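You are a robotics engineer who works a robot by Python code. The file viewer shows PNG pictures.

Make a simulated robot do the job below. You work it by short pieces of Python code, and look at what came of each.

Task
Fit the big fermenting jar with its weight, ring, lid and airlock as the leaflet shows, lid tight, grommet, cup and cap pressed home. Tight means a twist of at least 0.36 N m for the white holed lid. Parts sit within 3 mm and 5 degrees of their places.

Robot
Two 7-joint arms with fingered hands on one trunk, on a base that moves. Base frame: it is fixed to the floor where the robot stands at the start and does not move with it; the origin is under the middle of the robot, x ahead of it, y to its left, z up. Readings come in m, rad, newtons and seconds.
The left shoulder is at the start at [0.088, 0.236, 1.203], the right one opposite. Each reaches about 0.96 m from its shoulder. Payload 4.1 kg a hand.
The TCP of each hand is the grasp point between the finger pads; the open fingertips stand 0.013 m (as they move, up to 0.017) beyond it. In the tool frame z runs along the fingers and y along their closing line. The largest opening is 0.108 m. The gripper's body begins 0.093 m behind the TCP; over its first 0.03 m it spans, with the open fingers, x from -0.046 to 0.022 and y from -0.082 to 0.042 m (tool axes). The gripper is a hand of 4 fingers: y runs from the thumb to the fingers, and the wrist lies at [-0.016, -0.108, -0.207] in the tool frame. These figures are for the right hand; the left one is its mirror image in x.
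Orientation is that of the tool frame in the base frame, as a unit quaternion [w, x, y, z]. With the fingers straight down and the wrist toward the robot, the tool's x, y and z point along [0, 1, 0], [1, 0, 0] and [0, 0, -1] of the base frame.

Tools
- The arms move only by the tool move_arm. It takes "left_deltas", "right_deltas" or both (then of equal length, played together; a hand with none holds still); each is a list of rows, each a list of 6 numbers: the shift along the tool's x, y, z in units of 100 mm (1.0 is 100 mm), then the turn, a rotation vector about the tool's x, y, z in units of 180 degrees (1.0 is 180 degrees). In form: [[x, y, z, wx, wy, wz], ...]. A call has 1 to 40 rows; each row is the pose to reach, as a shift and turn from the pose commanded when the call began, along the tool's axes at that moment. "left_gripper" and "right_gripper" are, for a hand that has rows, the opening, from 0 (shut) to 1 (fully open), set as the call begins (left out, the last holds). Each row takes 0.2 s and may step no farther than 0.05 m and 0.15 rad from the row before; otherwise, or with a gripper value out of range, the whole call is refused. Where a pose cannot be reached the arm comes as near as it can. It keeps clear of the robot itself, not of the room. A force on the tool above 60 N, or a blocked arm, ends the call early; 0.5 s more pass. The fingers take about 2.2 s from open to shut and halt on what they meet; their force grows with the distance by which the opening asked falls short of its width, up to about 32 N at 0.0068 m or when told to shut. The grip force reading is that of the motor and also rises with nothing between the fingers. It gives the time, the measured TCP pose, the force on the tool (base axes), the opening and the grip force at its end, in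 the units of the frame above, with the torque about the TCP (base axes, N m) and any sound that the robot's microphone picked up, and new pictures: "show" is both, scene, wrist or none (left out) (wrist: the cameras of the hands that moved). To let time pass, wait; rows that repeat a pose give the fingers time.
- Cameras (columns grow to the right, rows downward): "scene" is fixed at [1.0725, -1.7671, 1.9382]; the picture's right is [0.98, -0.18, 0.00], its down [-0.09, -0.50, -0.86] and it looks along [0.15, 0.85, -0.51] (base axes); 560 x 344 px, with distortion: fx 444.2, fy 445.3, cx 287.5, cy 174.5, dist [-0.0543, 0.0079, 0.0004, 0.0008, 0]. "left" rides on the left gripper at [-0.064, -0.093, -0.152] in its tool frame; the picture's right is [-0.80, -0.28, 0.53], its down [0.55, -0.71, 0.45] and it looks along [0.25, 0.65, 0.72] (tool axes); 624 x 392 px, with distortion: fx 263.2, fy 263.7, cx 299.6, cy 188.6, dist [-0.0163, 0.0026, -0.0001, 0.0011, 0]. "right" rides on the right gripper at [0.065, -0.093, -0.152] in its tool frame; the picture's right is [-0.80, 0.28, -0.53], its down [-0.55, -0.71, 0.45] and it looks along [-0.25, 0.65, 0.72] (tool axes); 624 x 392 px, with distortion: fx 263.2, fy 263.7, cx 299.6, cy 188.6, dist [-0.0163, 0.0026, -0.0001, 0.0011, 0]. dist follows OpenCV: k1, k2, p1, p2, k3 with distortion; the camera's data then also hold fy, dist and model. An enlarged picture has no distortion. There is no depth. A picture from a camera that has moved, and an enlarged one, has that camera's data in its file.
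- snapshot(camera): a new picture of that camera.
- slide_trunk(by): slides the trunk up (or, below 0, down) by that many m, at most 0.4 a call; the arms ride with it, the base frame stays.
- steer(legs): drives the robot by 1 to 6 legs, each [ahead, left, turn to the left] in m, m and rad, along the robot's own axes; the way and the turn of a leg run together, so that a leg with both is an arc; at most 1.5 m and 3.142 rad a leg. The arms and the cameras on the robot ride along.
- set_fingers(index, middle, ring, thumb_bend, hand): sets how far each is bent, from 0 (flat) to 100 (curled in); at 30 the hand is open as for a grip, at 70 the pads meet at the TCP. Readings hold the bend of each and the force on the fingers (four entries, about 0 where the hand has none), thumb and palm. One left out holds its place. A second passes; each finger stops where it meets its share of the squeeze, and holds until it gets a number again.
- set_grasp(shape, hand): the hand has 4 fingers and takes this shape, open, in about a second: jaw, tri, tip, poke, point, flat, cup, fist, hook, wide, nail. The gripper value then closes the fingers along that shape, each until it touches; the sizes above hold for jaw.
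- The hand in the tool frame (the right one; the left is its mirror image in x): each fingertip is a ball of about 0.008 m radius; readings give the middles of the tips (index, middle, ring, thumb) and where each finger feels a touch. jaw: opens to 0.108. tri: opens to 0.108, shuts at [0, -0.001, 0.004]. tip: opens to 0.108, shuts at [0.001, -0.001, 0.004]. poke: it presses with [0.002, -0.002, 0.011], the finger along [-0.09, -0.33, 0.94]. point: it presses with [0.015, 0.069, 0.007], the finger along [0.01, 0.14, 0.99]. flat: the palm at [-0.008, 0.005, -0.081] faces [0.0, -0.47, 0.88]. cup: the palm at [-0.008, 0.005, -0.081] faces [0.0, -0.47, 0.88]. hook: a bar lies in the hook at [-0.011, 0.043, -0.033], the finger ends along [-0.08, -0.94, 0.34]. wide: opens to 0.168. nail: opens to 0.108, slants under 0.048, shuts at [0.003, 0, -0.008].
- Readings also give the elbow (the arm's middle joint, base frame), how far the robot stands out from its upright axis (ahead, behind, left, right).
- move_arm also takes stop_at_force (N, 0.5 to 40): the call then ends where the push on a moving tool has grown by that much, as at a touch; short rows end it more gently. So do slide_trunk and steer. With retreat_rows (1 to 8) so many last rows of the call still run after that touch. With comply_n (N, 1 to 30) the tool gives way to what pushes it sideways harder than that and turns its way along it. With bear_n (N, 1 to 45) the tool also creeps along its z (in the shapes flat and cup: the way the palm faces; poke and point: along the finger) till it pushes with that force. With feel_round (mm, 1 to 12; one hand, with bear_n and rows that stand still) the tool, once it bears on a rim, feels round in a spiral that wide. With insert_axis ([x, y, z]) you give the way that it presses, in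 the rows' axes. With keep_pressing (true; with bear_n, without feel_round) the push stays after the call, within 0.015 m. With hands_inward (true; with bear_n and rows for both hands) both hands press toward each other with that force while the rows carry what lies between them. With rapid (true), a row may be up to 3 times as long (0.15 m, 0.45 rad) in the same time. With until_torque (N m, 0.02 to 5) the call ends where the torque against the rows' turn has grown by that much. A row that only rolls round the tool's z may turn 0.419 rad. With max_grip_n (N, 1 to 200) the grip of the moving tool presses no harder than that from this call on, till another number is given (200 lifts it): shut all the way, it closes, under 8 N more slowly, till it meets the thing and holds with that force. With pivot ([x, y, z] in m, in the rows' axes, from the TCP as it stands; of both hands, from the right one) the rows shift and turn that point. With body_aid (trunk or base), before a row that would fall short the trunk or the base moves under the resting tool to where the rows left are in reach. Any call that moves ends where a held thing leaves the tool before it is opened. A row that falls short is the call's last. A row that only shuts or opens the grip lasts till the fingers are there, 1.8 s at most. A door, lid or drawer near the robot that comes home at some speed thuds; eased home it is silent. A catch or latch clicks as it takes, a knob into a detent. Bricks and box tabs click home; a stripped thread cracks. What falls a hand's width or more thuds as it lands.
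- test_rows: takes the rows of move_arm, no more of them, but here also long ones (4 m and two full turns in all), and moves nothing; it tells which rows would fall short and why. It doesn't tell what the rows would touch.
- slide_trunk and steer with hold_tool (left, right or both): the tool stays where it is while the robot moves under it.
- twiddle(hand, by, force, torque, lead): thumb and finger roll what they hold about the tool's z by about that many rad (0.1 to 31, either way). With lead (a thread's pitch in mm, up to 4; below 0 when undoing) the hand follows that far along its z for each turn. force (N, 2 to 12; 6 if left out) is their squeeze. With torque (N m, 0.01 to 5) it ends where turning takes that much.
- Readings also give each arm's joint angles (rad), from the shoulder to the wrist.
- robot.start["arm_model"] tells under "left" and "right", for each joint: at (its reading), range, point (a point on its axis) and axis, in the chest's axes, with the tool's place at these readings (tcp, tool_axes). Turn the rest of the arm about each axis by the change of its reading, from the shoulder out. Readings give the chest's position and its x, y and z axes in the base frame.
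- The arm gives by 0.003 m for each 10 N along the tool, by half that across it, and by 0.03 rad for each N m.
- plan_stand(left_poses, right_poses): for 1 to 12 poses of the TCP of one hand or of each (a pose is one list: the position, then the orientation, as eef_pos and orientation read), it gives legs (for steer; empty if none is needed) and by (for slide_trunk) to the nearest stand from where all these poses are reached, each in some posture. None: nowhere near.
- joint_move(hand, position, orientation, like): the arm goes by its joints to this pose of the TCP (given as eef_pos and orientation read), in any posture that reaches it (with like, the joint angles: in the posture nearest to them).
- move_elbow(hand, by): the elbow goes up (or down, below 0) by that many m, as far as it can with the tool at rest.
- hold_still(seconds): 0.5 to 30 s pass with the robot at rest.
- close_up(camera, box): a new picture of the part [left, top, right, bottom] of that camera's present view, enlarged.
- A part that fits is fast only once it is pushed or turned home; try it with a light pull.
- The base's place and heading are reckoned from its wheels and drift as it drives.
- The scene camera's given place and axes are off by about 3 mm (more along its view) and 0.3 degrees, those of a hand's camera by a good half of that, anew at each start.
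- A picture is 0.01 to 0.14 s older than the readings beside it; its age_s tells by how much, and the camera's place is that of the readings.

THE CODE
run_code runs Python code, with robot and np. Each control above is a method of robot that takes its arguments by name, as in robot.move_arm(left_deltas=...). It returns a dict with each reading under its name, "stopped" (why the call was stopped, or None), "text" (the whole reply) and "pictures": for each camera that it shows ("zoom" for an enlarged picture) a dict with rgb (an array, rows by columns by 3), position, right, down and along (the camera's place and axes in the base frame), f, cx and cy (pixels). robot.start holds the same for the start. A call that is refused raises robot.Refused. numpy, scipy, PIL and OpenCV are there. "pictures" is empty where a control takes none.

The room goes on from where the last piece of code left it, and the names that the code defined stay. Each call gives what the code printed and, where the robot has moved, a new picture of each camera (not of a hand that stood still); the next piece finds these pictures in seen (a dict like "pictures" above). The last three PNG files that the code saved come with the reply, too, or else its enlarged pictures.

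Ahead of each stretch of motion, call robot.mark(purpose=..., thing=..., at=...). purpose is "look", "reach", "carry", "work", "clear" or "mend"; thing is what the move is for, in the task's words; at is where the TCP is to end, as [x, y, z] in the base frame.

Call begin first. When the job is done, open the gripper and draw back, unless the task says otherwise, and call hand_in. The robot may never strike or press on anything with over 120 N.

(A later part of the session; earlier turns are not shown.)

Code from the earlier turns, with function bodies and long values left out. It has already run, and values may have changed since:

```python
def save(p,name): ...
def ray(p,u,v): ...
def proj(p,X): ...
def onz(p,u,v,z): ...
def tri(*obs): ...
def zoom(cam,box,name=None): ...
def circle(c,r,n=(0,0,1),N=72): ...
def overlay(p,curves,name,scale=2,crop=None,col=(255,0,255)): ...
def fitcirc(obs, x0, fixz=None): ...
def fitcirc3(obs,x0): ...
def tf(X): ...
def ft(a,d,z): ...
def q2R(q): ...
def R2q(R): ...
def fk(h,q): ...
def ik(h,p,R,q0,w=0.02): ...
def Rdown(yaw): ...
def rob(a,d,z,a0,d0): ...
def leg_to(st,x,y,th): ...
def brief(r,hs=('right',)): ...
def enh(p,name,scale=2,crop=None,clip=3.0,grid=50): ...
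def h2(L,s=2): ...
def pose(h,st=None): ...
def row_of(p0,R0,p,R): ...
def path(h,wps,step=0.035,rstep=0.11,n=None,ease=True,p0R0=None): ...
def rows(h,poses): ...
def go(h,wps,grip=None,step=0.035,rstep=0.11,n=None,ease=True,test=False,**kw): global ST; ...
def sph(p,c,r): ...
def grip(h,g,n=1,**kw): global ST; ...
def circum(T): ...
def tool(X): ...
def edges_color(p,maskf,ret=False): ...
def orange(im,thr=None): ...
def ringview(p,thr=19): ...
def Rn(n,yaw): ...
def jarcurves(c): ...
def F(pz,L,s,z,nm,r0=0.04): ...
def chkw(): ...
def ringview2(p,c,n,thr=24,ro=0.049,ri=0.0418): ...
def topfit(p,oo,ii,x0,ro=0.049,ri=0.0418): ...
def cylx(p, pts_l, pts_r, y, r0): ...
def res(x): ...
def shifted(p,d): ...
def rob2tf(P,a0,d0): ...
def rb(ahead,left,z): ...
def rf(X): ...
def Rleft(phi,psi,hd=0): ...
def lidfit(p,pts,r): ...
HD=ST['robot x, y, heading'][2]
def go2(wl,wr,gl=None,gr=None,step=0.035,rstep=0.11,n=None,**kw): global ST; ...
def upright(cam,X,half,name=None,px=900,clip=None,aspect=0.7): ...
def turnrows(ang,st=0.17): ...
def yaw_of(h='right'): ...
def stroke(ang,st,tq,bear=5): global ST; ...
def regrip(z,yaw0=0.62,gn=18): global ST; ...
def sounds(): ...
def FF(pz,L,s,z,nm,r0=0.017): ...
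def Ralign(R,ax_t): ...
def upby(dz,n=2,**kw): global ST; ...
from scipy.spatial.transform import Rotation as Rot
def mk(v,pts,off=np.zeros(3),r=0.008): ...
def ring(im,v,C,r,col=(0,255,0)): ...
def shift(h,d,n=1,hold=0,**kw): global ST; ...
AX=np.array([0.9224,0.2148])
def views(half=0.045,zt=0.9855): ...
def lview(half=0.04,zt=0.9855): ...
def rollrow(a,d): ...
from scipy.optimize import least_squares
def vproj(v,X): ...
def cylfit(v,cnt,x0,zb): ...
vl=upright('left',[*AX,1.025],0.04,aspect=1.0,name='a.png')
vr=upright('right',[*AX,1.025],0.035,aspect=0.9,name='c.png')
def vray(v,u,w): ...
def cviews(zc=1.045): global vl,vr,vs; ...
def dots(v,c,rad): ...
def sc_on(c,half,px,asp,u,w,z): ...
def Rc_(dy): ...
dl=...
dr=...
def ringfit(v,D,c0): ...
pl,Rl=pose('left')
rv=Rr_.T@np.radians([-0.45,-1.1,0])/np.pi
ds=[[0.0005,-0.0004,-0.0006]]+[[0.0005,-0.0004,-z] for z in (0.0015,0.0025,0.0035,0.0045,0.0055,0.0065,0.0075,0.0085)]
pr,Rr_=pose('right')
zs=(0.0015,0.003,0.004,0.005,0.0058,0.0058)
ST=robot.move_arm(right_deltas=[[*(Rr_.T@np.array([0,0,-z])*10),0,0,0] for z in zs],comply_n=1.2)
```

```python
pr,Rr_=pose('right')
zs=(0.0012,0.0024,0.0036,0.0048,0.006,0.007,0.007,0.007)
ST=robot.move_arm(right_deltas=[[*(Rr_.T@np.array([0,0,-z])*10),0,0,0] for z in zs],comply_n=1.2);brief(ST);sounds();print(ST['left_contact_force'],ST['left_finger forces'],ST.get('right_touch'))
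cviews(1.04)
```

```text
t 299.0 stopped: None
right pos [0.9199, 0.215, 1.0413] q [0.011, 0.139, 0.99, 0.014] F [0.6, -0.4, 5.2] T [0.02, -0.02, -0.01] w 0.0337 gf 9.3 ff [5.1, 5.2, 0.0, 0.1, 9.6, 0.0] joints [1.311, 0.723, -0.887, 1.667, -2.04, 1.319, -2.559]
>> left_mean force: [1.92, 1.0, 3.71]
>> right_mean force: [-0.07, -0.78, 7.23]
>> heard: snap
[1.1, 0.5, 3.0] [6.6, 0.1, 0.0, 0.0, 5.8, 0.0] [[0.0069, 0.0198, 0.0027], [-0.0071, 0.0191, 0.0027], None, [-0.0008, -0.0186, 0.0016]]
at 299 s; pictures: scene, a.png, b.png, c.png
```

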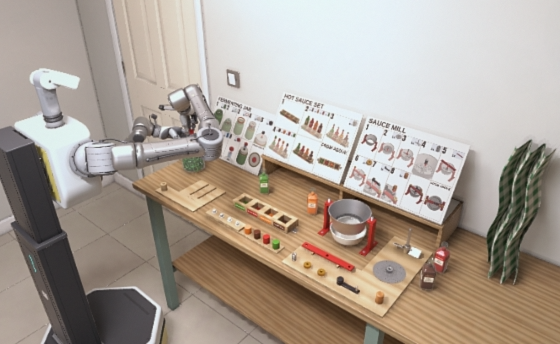

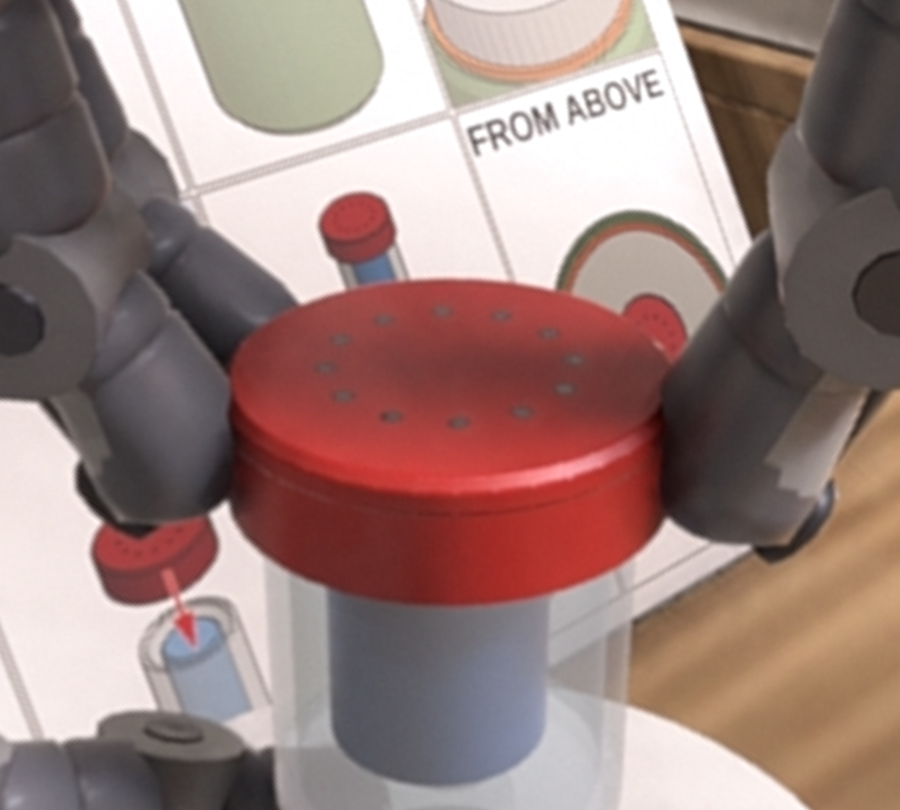

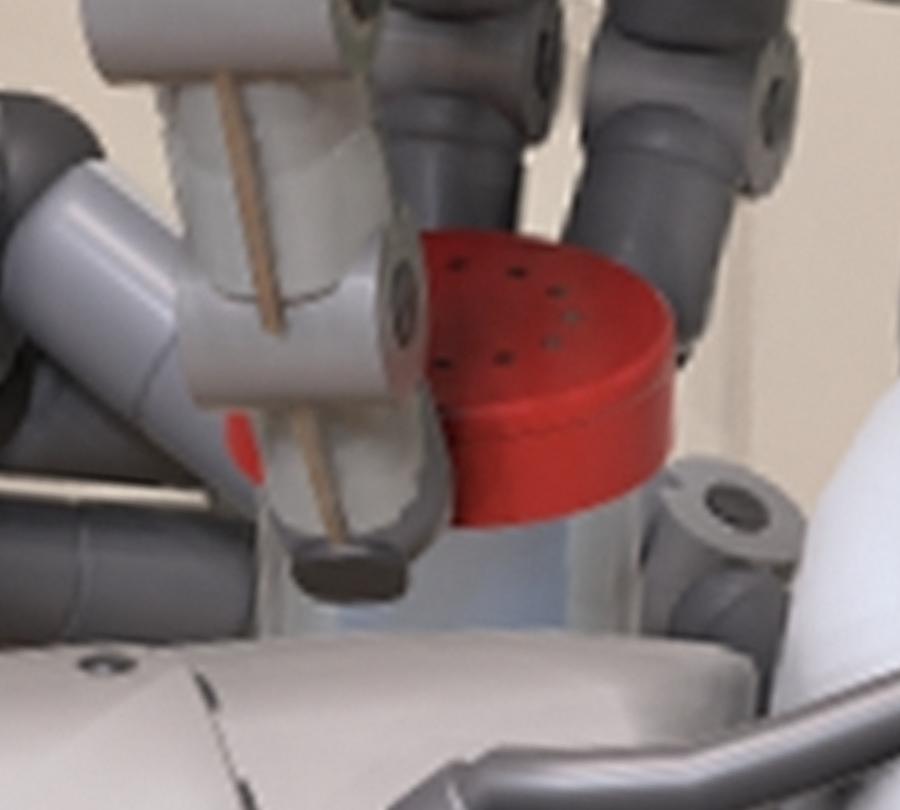

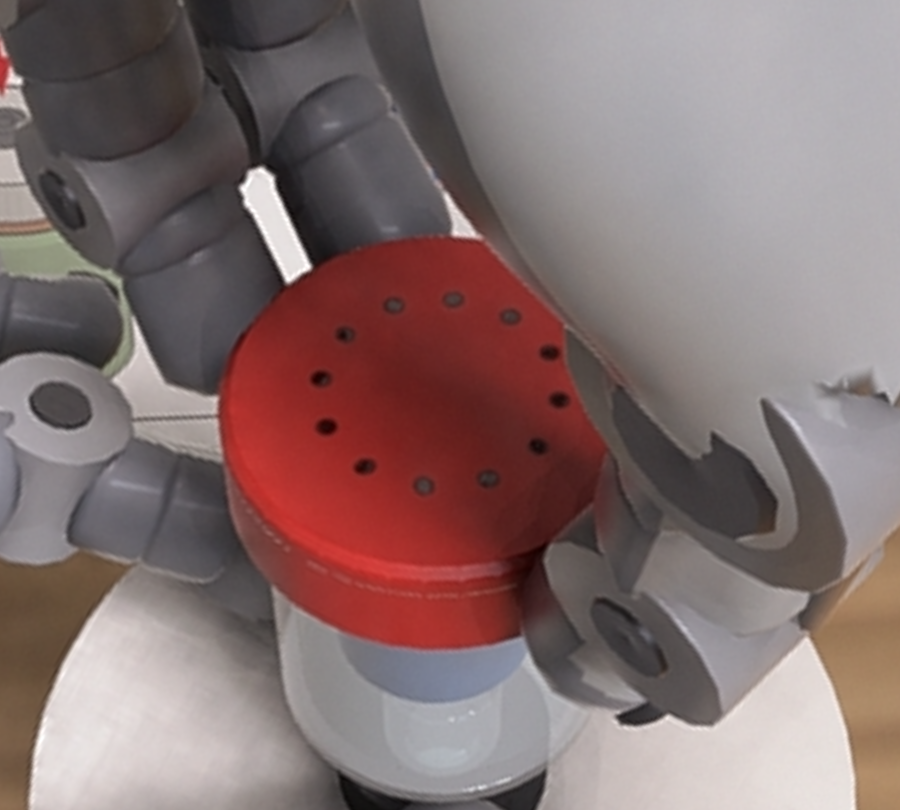

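```python
robot.mark(purpose='clear',thing='red cap',at=[0.93,0.03,1.15])
grip('right',0.6);sounds();print(ST['left_contact_force'],ST['left_finger forces'],ST.get('right_touch'))
cviews(1.04)
```

```text
t 301.1 stopped: None
right pos [0.9197, 0.2147, 1.0415] q [0.011, 0.139, 0.99, 0.012] F [-0.2, -0.4, -0.1] T [0.0, 0.03, 0.03] w 0.0641 gf 0.0 ff [0.1, 0.1, 0.1, 0.0, 0.1, 0.1] joints [1.312, 0.723, -0.888, 1.667, -2.039, 1.323, -2.559]
[[0.0103, 0.0401, 0.0036], [-0.0094, 0.0402, 0.0044], [-0.0266, -0.0075, -0.0602], [-0.0046, -0.04, 0.0025]]
>> left_mean force: [1.23, 0.06, 3.75]
>> right_mean force: [0.03, 0.27, 0.57]
[1.1, 0.1, 2.9] [6.5, 0.0, 0.0, 0.1, 6.5, 0.1] None
at 301 s; pictures: scene, right, a.png, b.png, c.png
```

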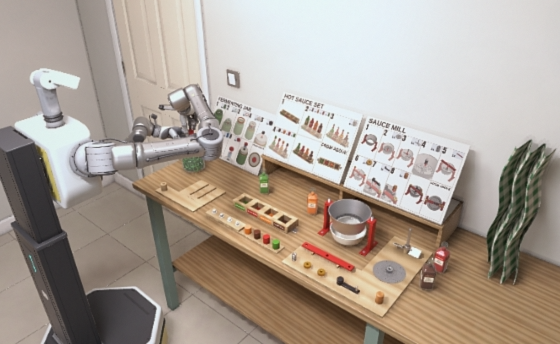

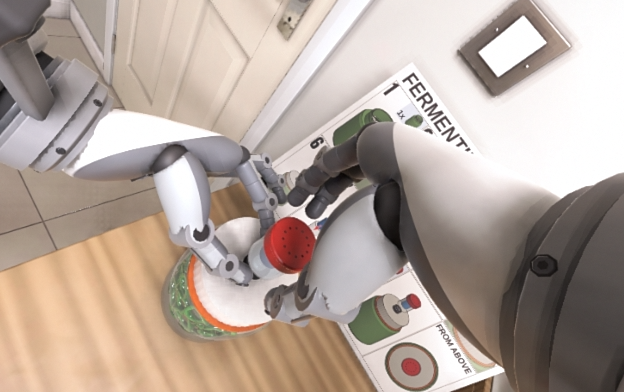

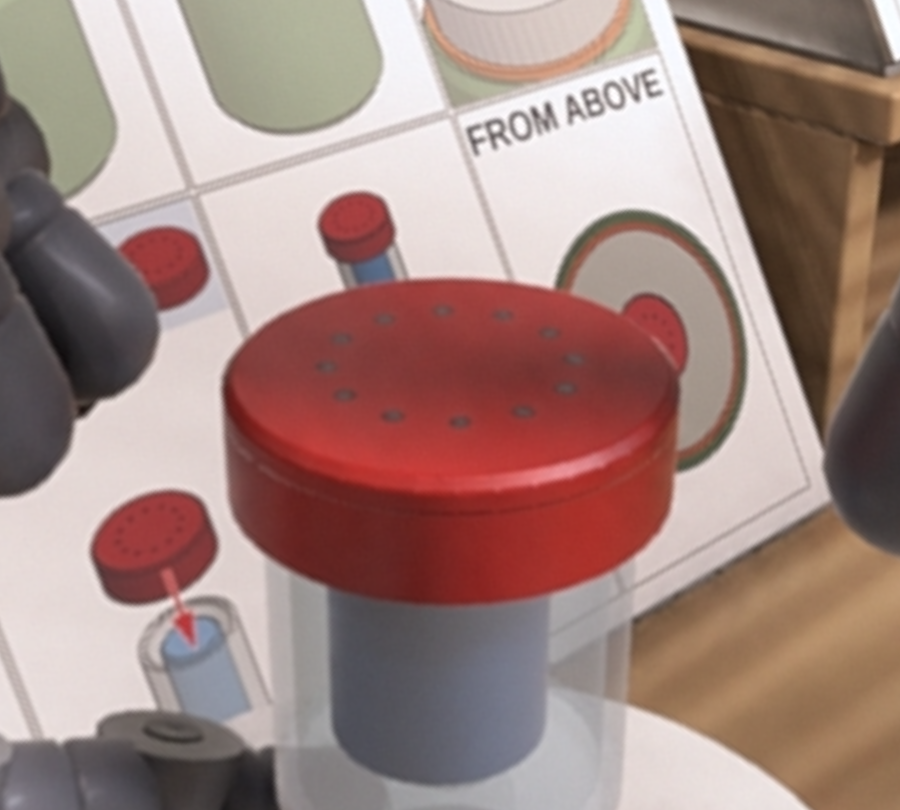

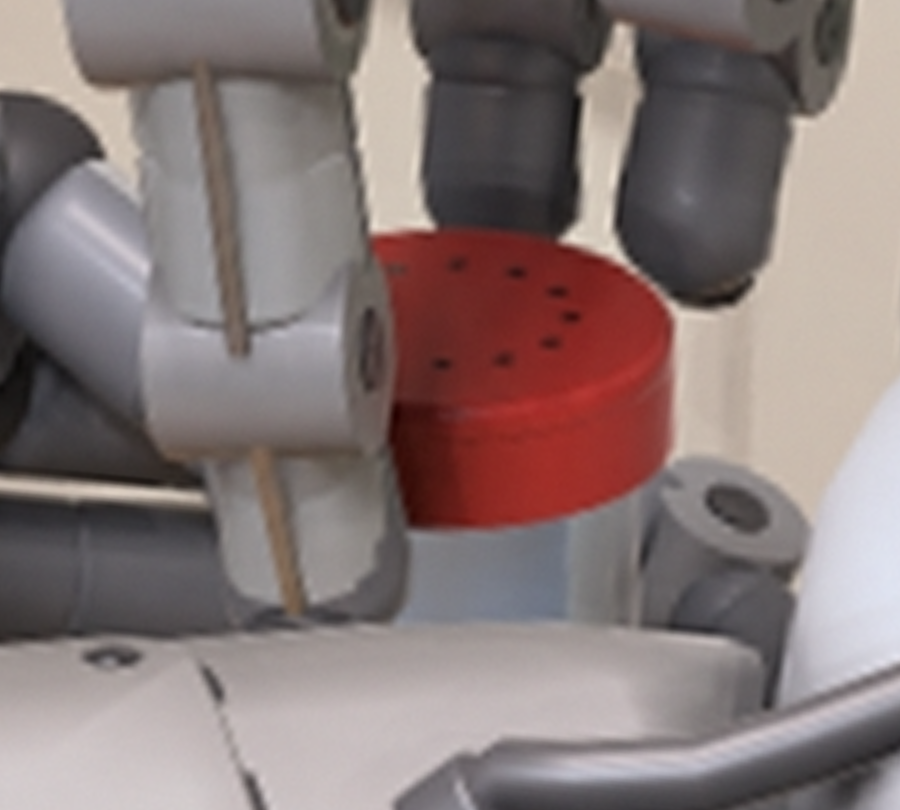

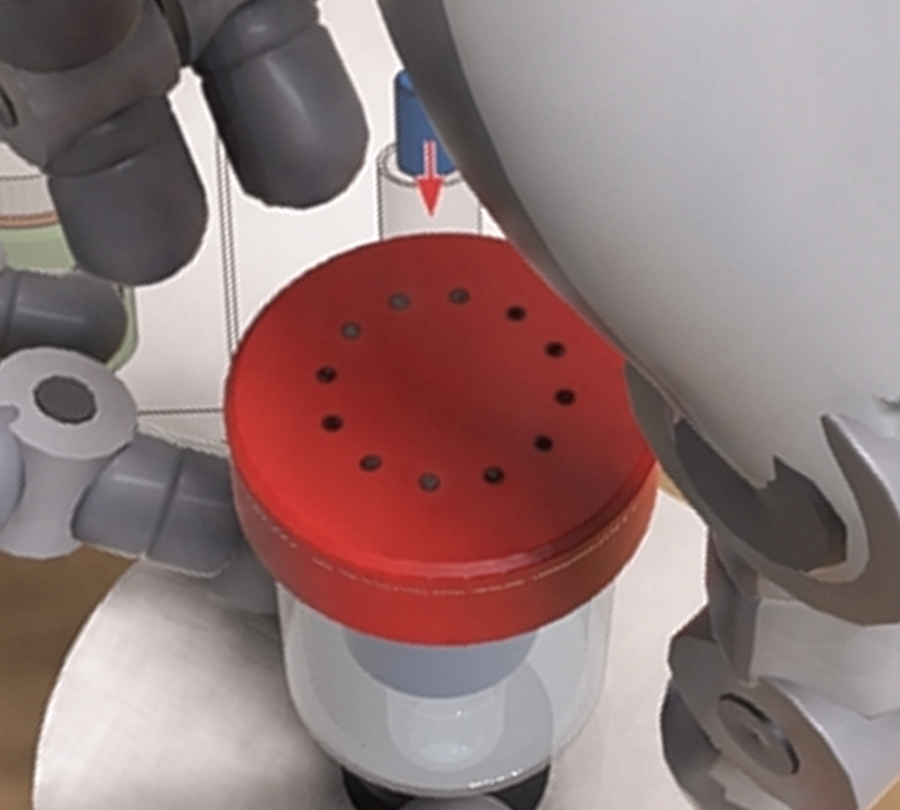

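```python
robot.mark(purpose='clear',thing='grommet',at=[0.79,0.313,0.96])
ST=robot.set_fingers(index=55,thumb_bend=55,hand='left');brief(ST,('left',));sounds();print(ST['left_fingertips'],ST['left_bend'],ST.get('left_touch'))
lview(zt=0.9843)
upright('left',[*AX,1.01],0.06,aspect=0.9,name='b.png')
```

```text
t 302.4 stopped: None
left pos [0.9143, 0.2161, 0.9822] q [0.504, 0.195, 0.811, -0.226] F [-0.8, -1.0, 4.4] T [-0.09, 0.03, 0.02] w 0.0302 gf 1.7 ff [0.0, 0.0, 0.0, 0.0, 3.6, 0.0] joints [0.436, 0.274, -0.461, 2.107, 0.391, -1.15, 1.627]
>> left_mean force: [0.1, -0.29, 3.28]
>> right_mean force: [0.09, 0.3, 0.08]
[[-0.0087, 0.0283, 0.0059], [0.0095, 0.0921, -0.019], [0.0283, 0.0917, -0.0232], [0.0003, -0.0161, 0.0006]] [55.0, 14.0, 10.0, 62.0] [None, None, None, [0.0054, -0.016, 0.0109]]
tips [0.9376 0.2353 0.983 ] [0.9059 0.2026 0.9844] r 0.025502502023865312 0.02057931478610231
touch [0.9113 0.1973 0.9758] 0.020731068185818748
at 302 s; pictures: scene, left, a.png, b.png
```

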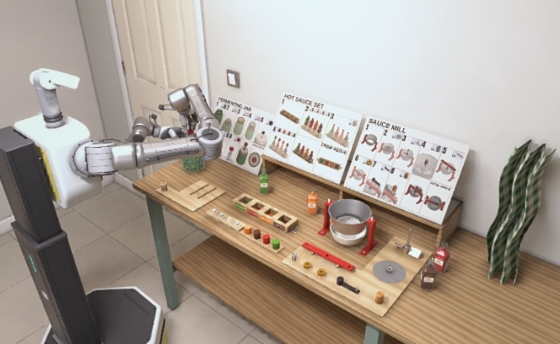

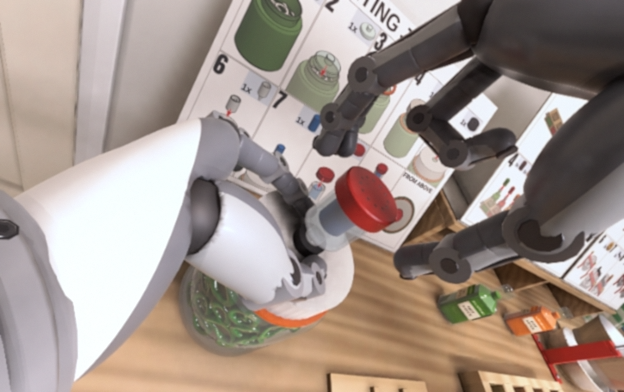

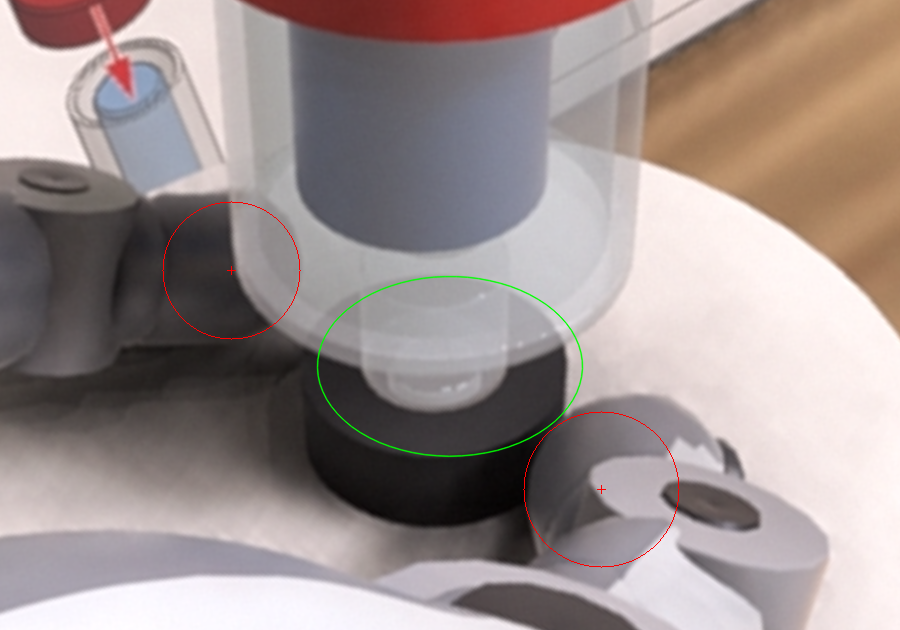

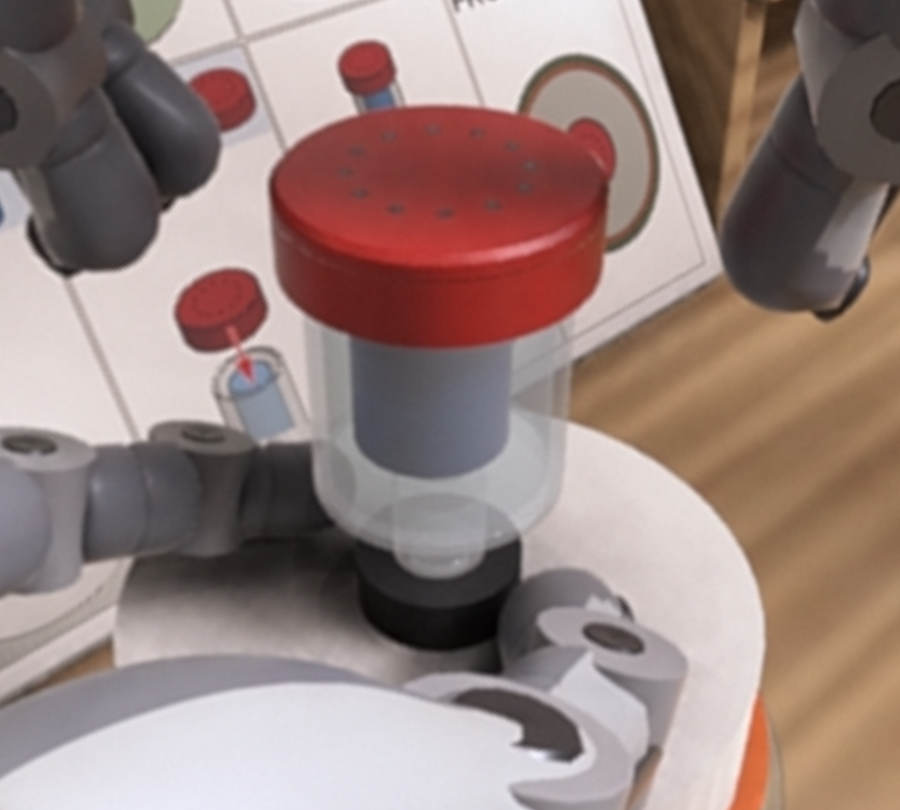

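```python
pl,Rl=pose('left');zh=np.array([Rl[0,2],Rl[1,2],0]);zh/=np.linalg.norm(zh);yh=np.array([-zh[1],zh[0],0])
print(zh,yh)
up=np.array([0,0,1.])
PL=[(pl+up*a-yh*b-zh*c,Rl) for a,b,c in ((0.003,0.001,0.0005),(0.0055,0.0025,0.004),(0.008,0.003,0.014),(0.010,0.003,0.030),(0.011,0.003,0.050),(0.010,0.003,0.072),(0.006,0.003,0.095))]
pr,Rr_=pose('right')
PR=path('right',[(pr+[0,0,0.045],Rr_),(np.array([0.905,0.14,1.13]),Rdown(HD+0.42))],n=7)
L=rows('left',PL);Rr=rows('right',PR)
t=robot.test_rows(left_deltas=L,right_deltas=Rr);print(t['text'])
if 'every row is in reach' in t['text']:
    robot.mark(purpose='clear',thing='fermenting jar',at=[0.79,0.31,0.96])
    ST=robot.move_arm(left_deltas=L,right_deltas=Rr,right_gripper=1.0);brief(ST,('left','right'));sounds()
    if ST['stopped'] is None:
        pl,Rl=pose('left')
        wl=[(pl-0.075*zh-0.035*up,Rl)];wr=[(np.array([0.86,0.0,1.16]),Rdown(HD+0.2))]
        L=rows('left',path('left',wl,n=6));Rr=rows('right',path('right',wr,n=6))
        t=robot.test_rows(left_deltas=L,right_deltas=Rr);print(t['text'])
        if 'every row is in reach' in t['text']:
            ST=robot.move_arm(left_deltas=L,right_deltas=Rr,left_gripper=1.0);brief(ST,('left','right'));sounds()
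upright('left',[*AX,1.005],0.06,aspect=0.95,name='a.png')
upright('scene',[0.9505,0.2,1.005],0.06,aspect=0.95,name='b.png')
upright('left',[*AX,0.945],0.125,aspect=1.0,name='c.png')
```

```text
[ 0.7915 -0.6111  0.    ] [0.6111 0.7915 0.    ]
every row is in reach
left fingertips at the last pose, as now bent (base frame): [[0.86, 0.291, 0.989], [0.87, 0.359, 0.97], [0.859, 0.363, 0.956], [0.83, 0.258, 0.989]]
right fingertips at the last pose, as now bent (base frame): [[0.913, 0.182, 1.124], [0.931, 0.174, 1.124], [0.928, 0.123, 1.188], [0.894, 0.103, 1.125]]
t 304.3 stopped: None
left pos [0.8359, 0.2709, 0.9881] q [0.504, 0.195, 0.811, -0.224] F [0.5, 0.1, 0.2] T [0.0, 0.04, 0.01] w 0.0423 gf 0.1 ff [0.0, 0.1, 0.1, 0.0, 0.1, 0.0] joints [0.339, 0.447, -0.309, 2.231, 0.599, -1.145, 1.56]
right pos [0.9062, 0.1425, 1.1281] q [0.004, 0.205, 0.979, 0.001] F [0.0, 0.2, 0.7] T [0.01, -0.04, 0.04] w 0.1058 gf 0.1 ff [0.1, 0.0, 0.0, 0.0, 0.0, 0.0] joints [1.412, 0.859, -0.798, 1.847, -1.909, 1.539, -2.354]
every row is in reach
left fingertips at the last pose, as now bent (base frame): [[0.8, 0.338, 0.954], [0.811, 0.405, 0.935], [0.8, 0.409, 0.921], [0.765, 0.293, 0.954]]
right fingertips at the last pose, as now bent (base frame): [[0.888, 0.052, 1.155], [0.904, 0.044, 1.155], [0.877, -0.023, 1.22], [0.829, -0.054, 1.159]]
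t 306.6 stopped: None
left pos [0.779, 0.3173, 0.9522] q [0.504, 0.195, 0.811, -0.224] F [-0.9, -0.3, 0.2] T [-0.02, 0.02, 0.01] w 0.1661 gf 0.0 ff [0.0, 0.0, 0.0, 0.0, 0.0, 0.0] joints [0.201, 0.578, -0.208, 2.217, 0.778, -1.011, 1.433]
right pos [0.8586, -0.0005, 1.1606] q [-0.001, 0.31, 0.951, -0.001] F [-0.2, -0.4, 0.2] T [0.01, 0.0, 0.03] w 0.1058 gf 0.0 ff [0.0, 0.0, 0.1, 0.1, 0.0, 0.1] joints [1.492, 1.107, -0.726, 2.243, -1.7, 1.721, -1.918]
at 307 s; pictures: scene, right, left, a.png, b.png, c.png
```

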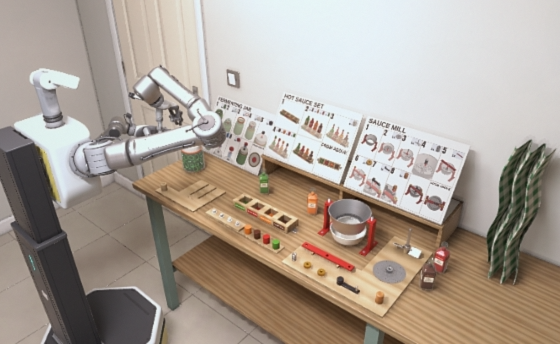

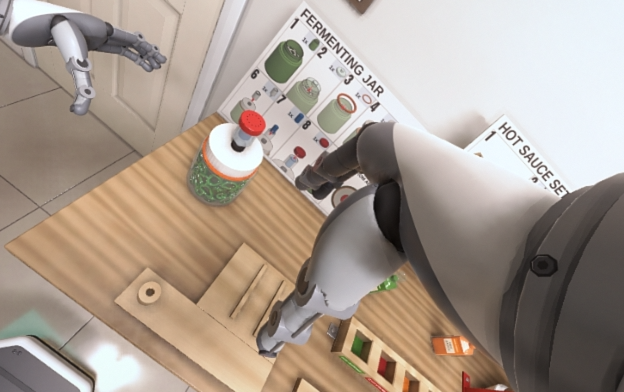

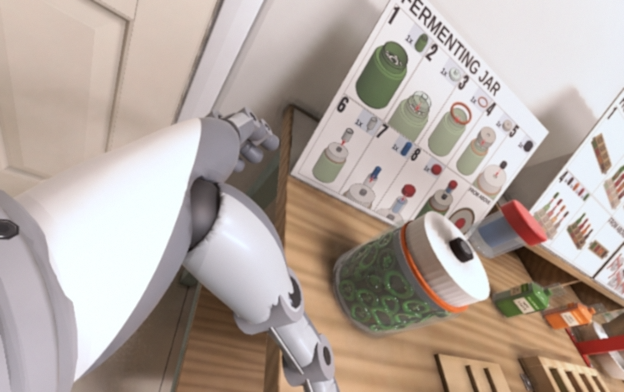

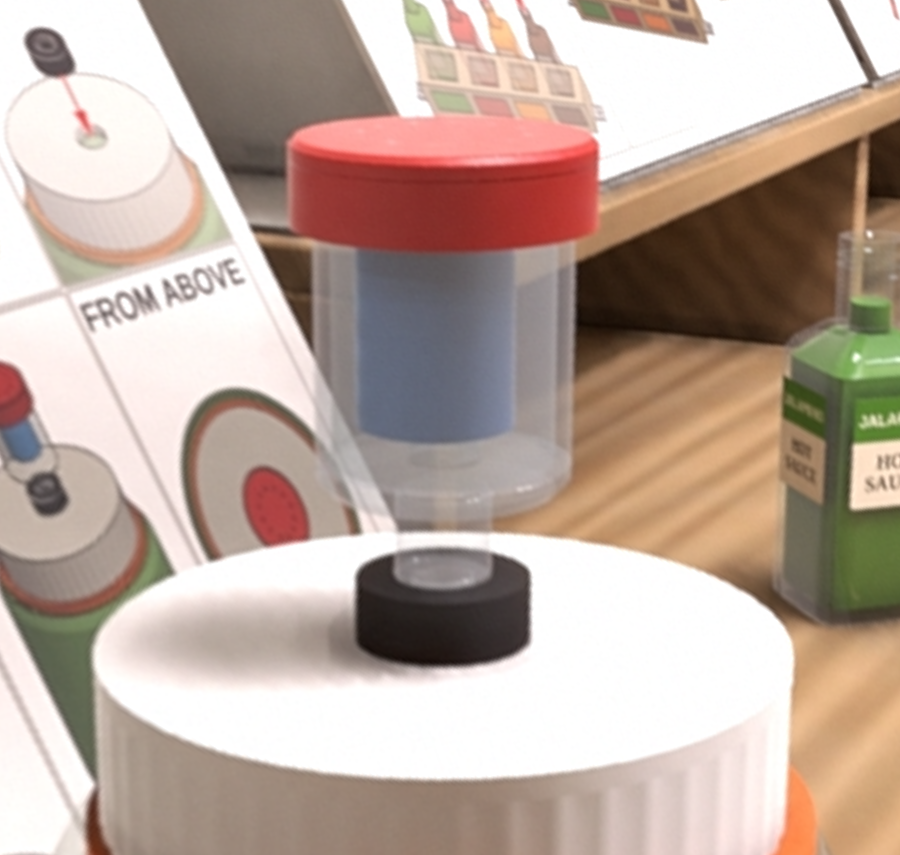

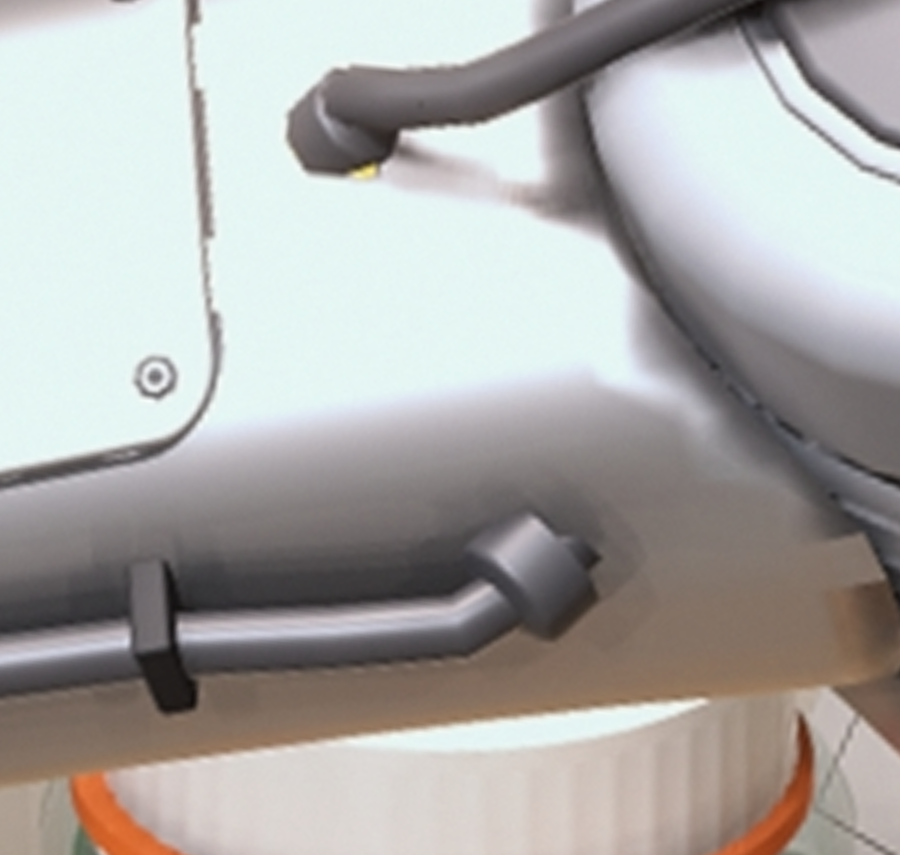

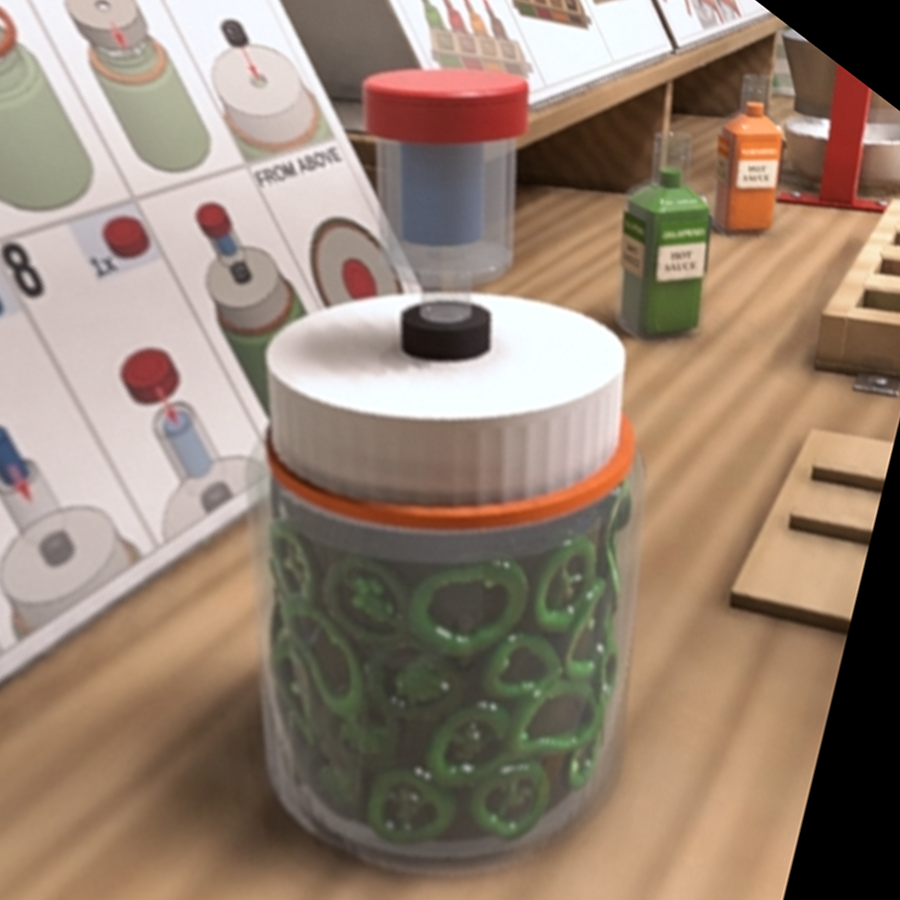

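```python
v=upright('left',[*AX,0.98],0.056,px=1300,aspect=0.55,name='a.png')
v2=upright('left',[*AX,0.983],0.02,px=900,aspect=0.7,name='b.png')
v3=upright('right',[*AX,0.985],0.075,px=900,aspect=1.0,name='c.png')
print(v['position'],v['along'])
```

```text
[0.6434 0.3205 1.0856] [ 0.8815 -0.334  -0.3337]
at 307 s; pictures: a.png, b.png, c.png
```

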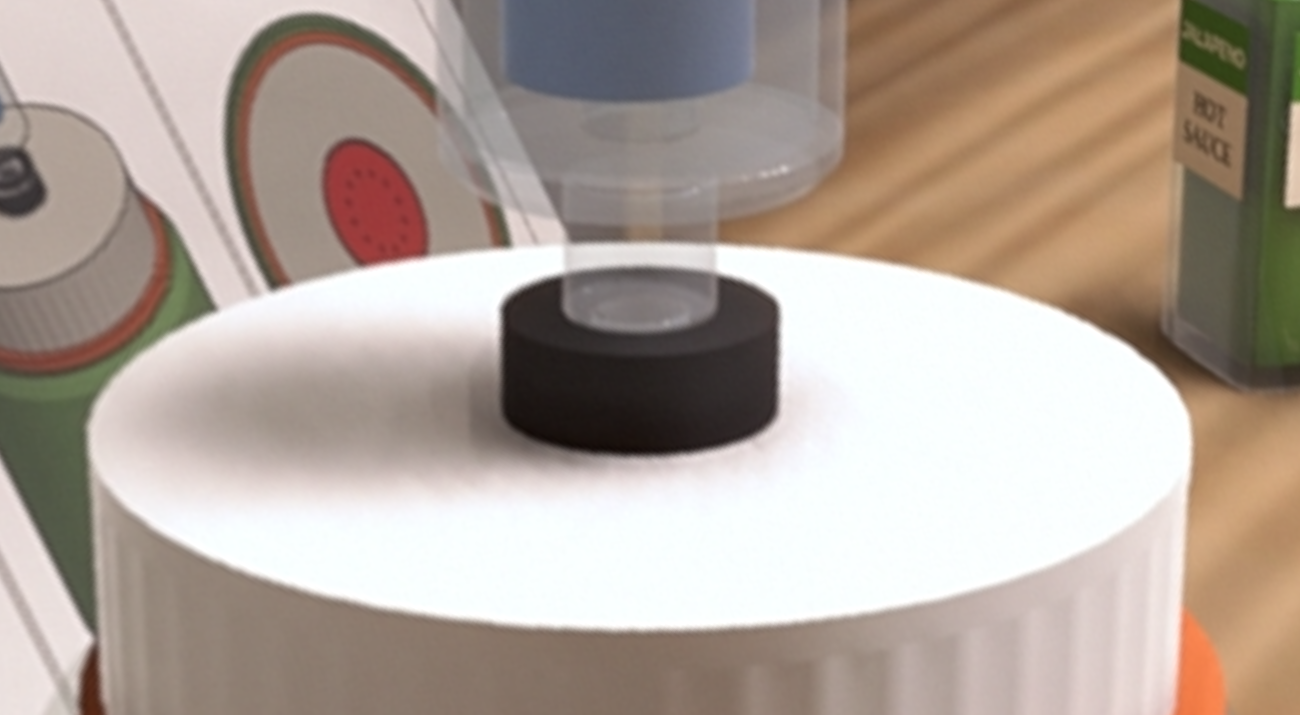

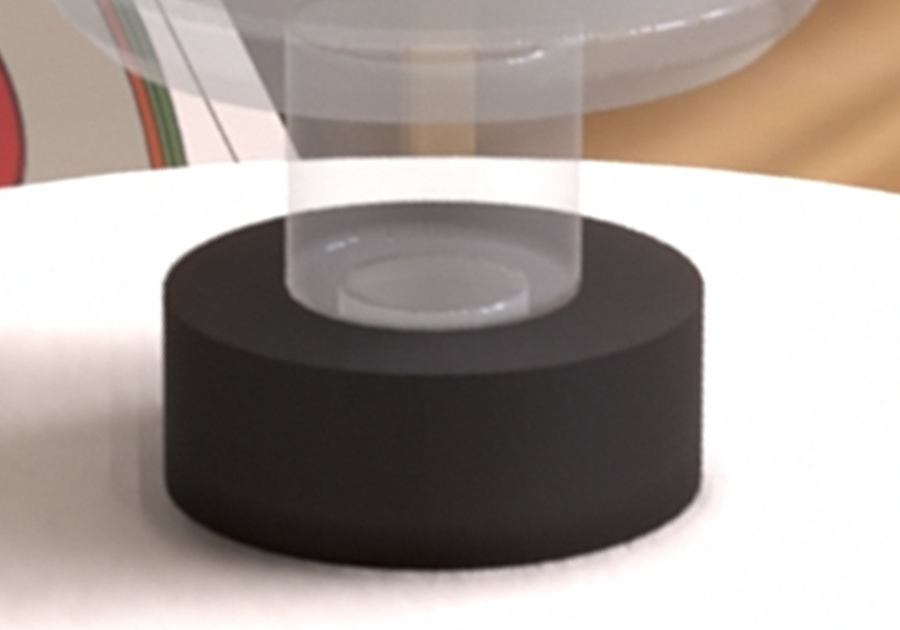

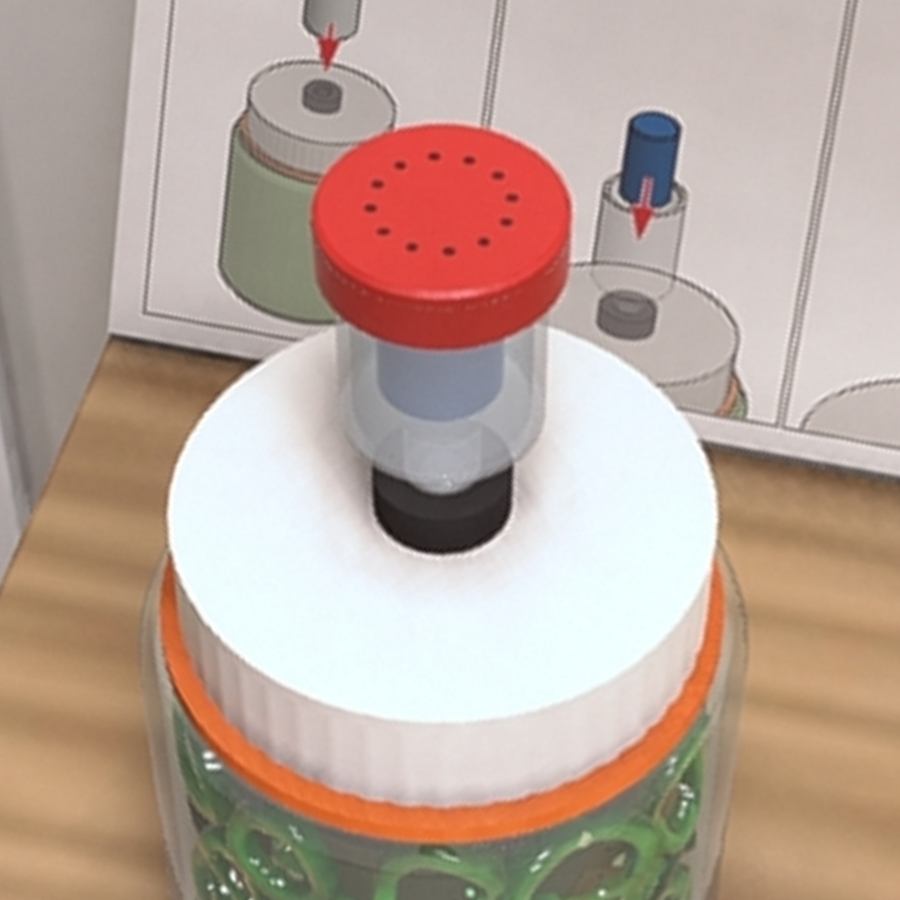

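Request:
hand_in()

```text
Handed in.
```

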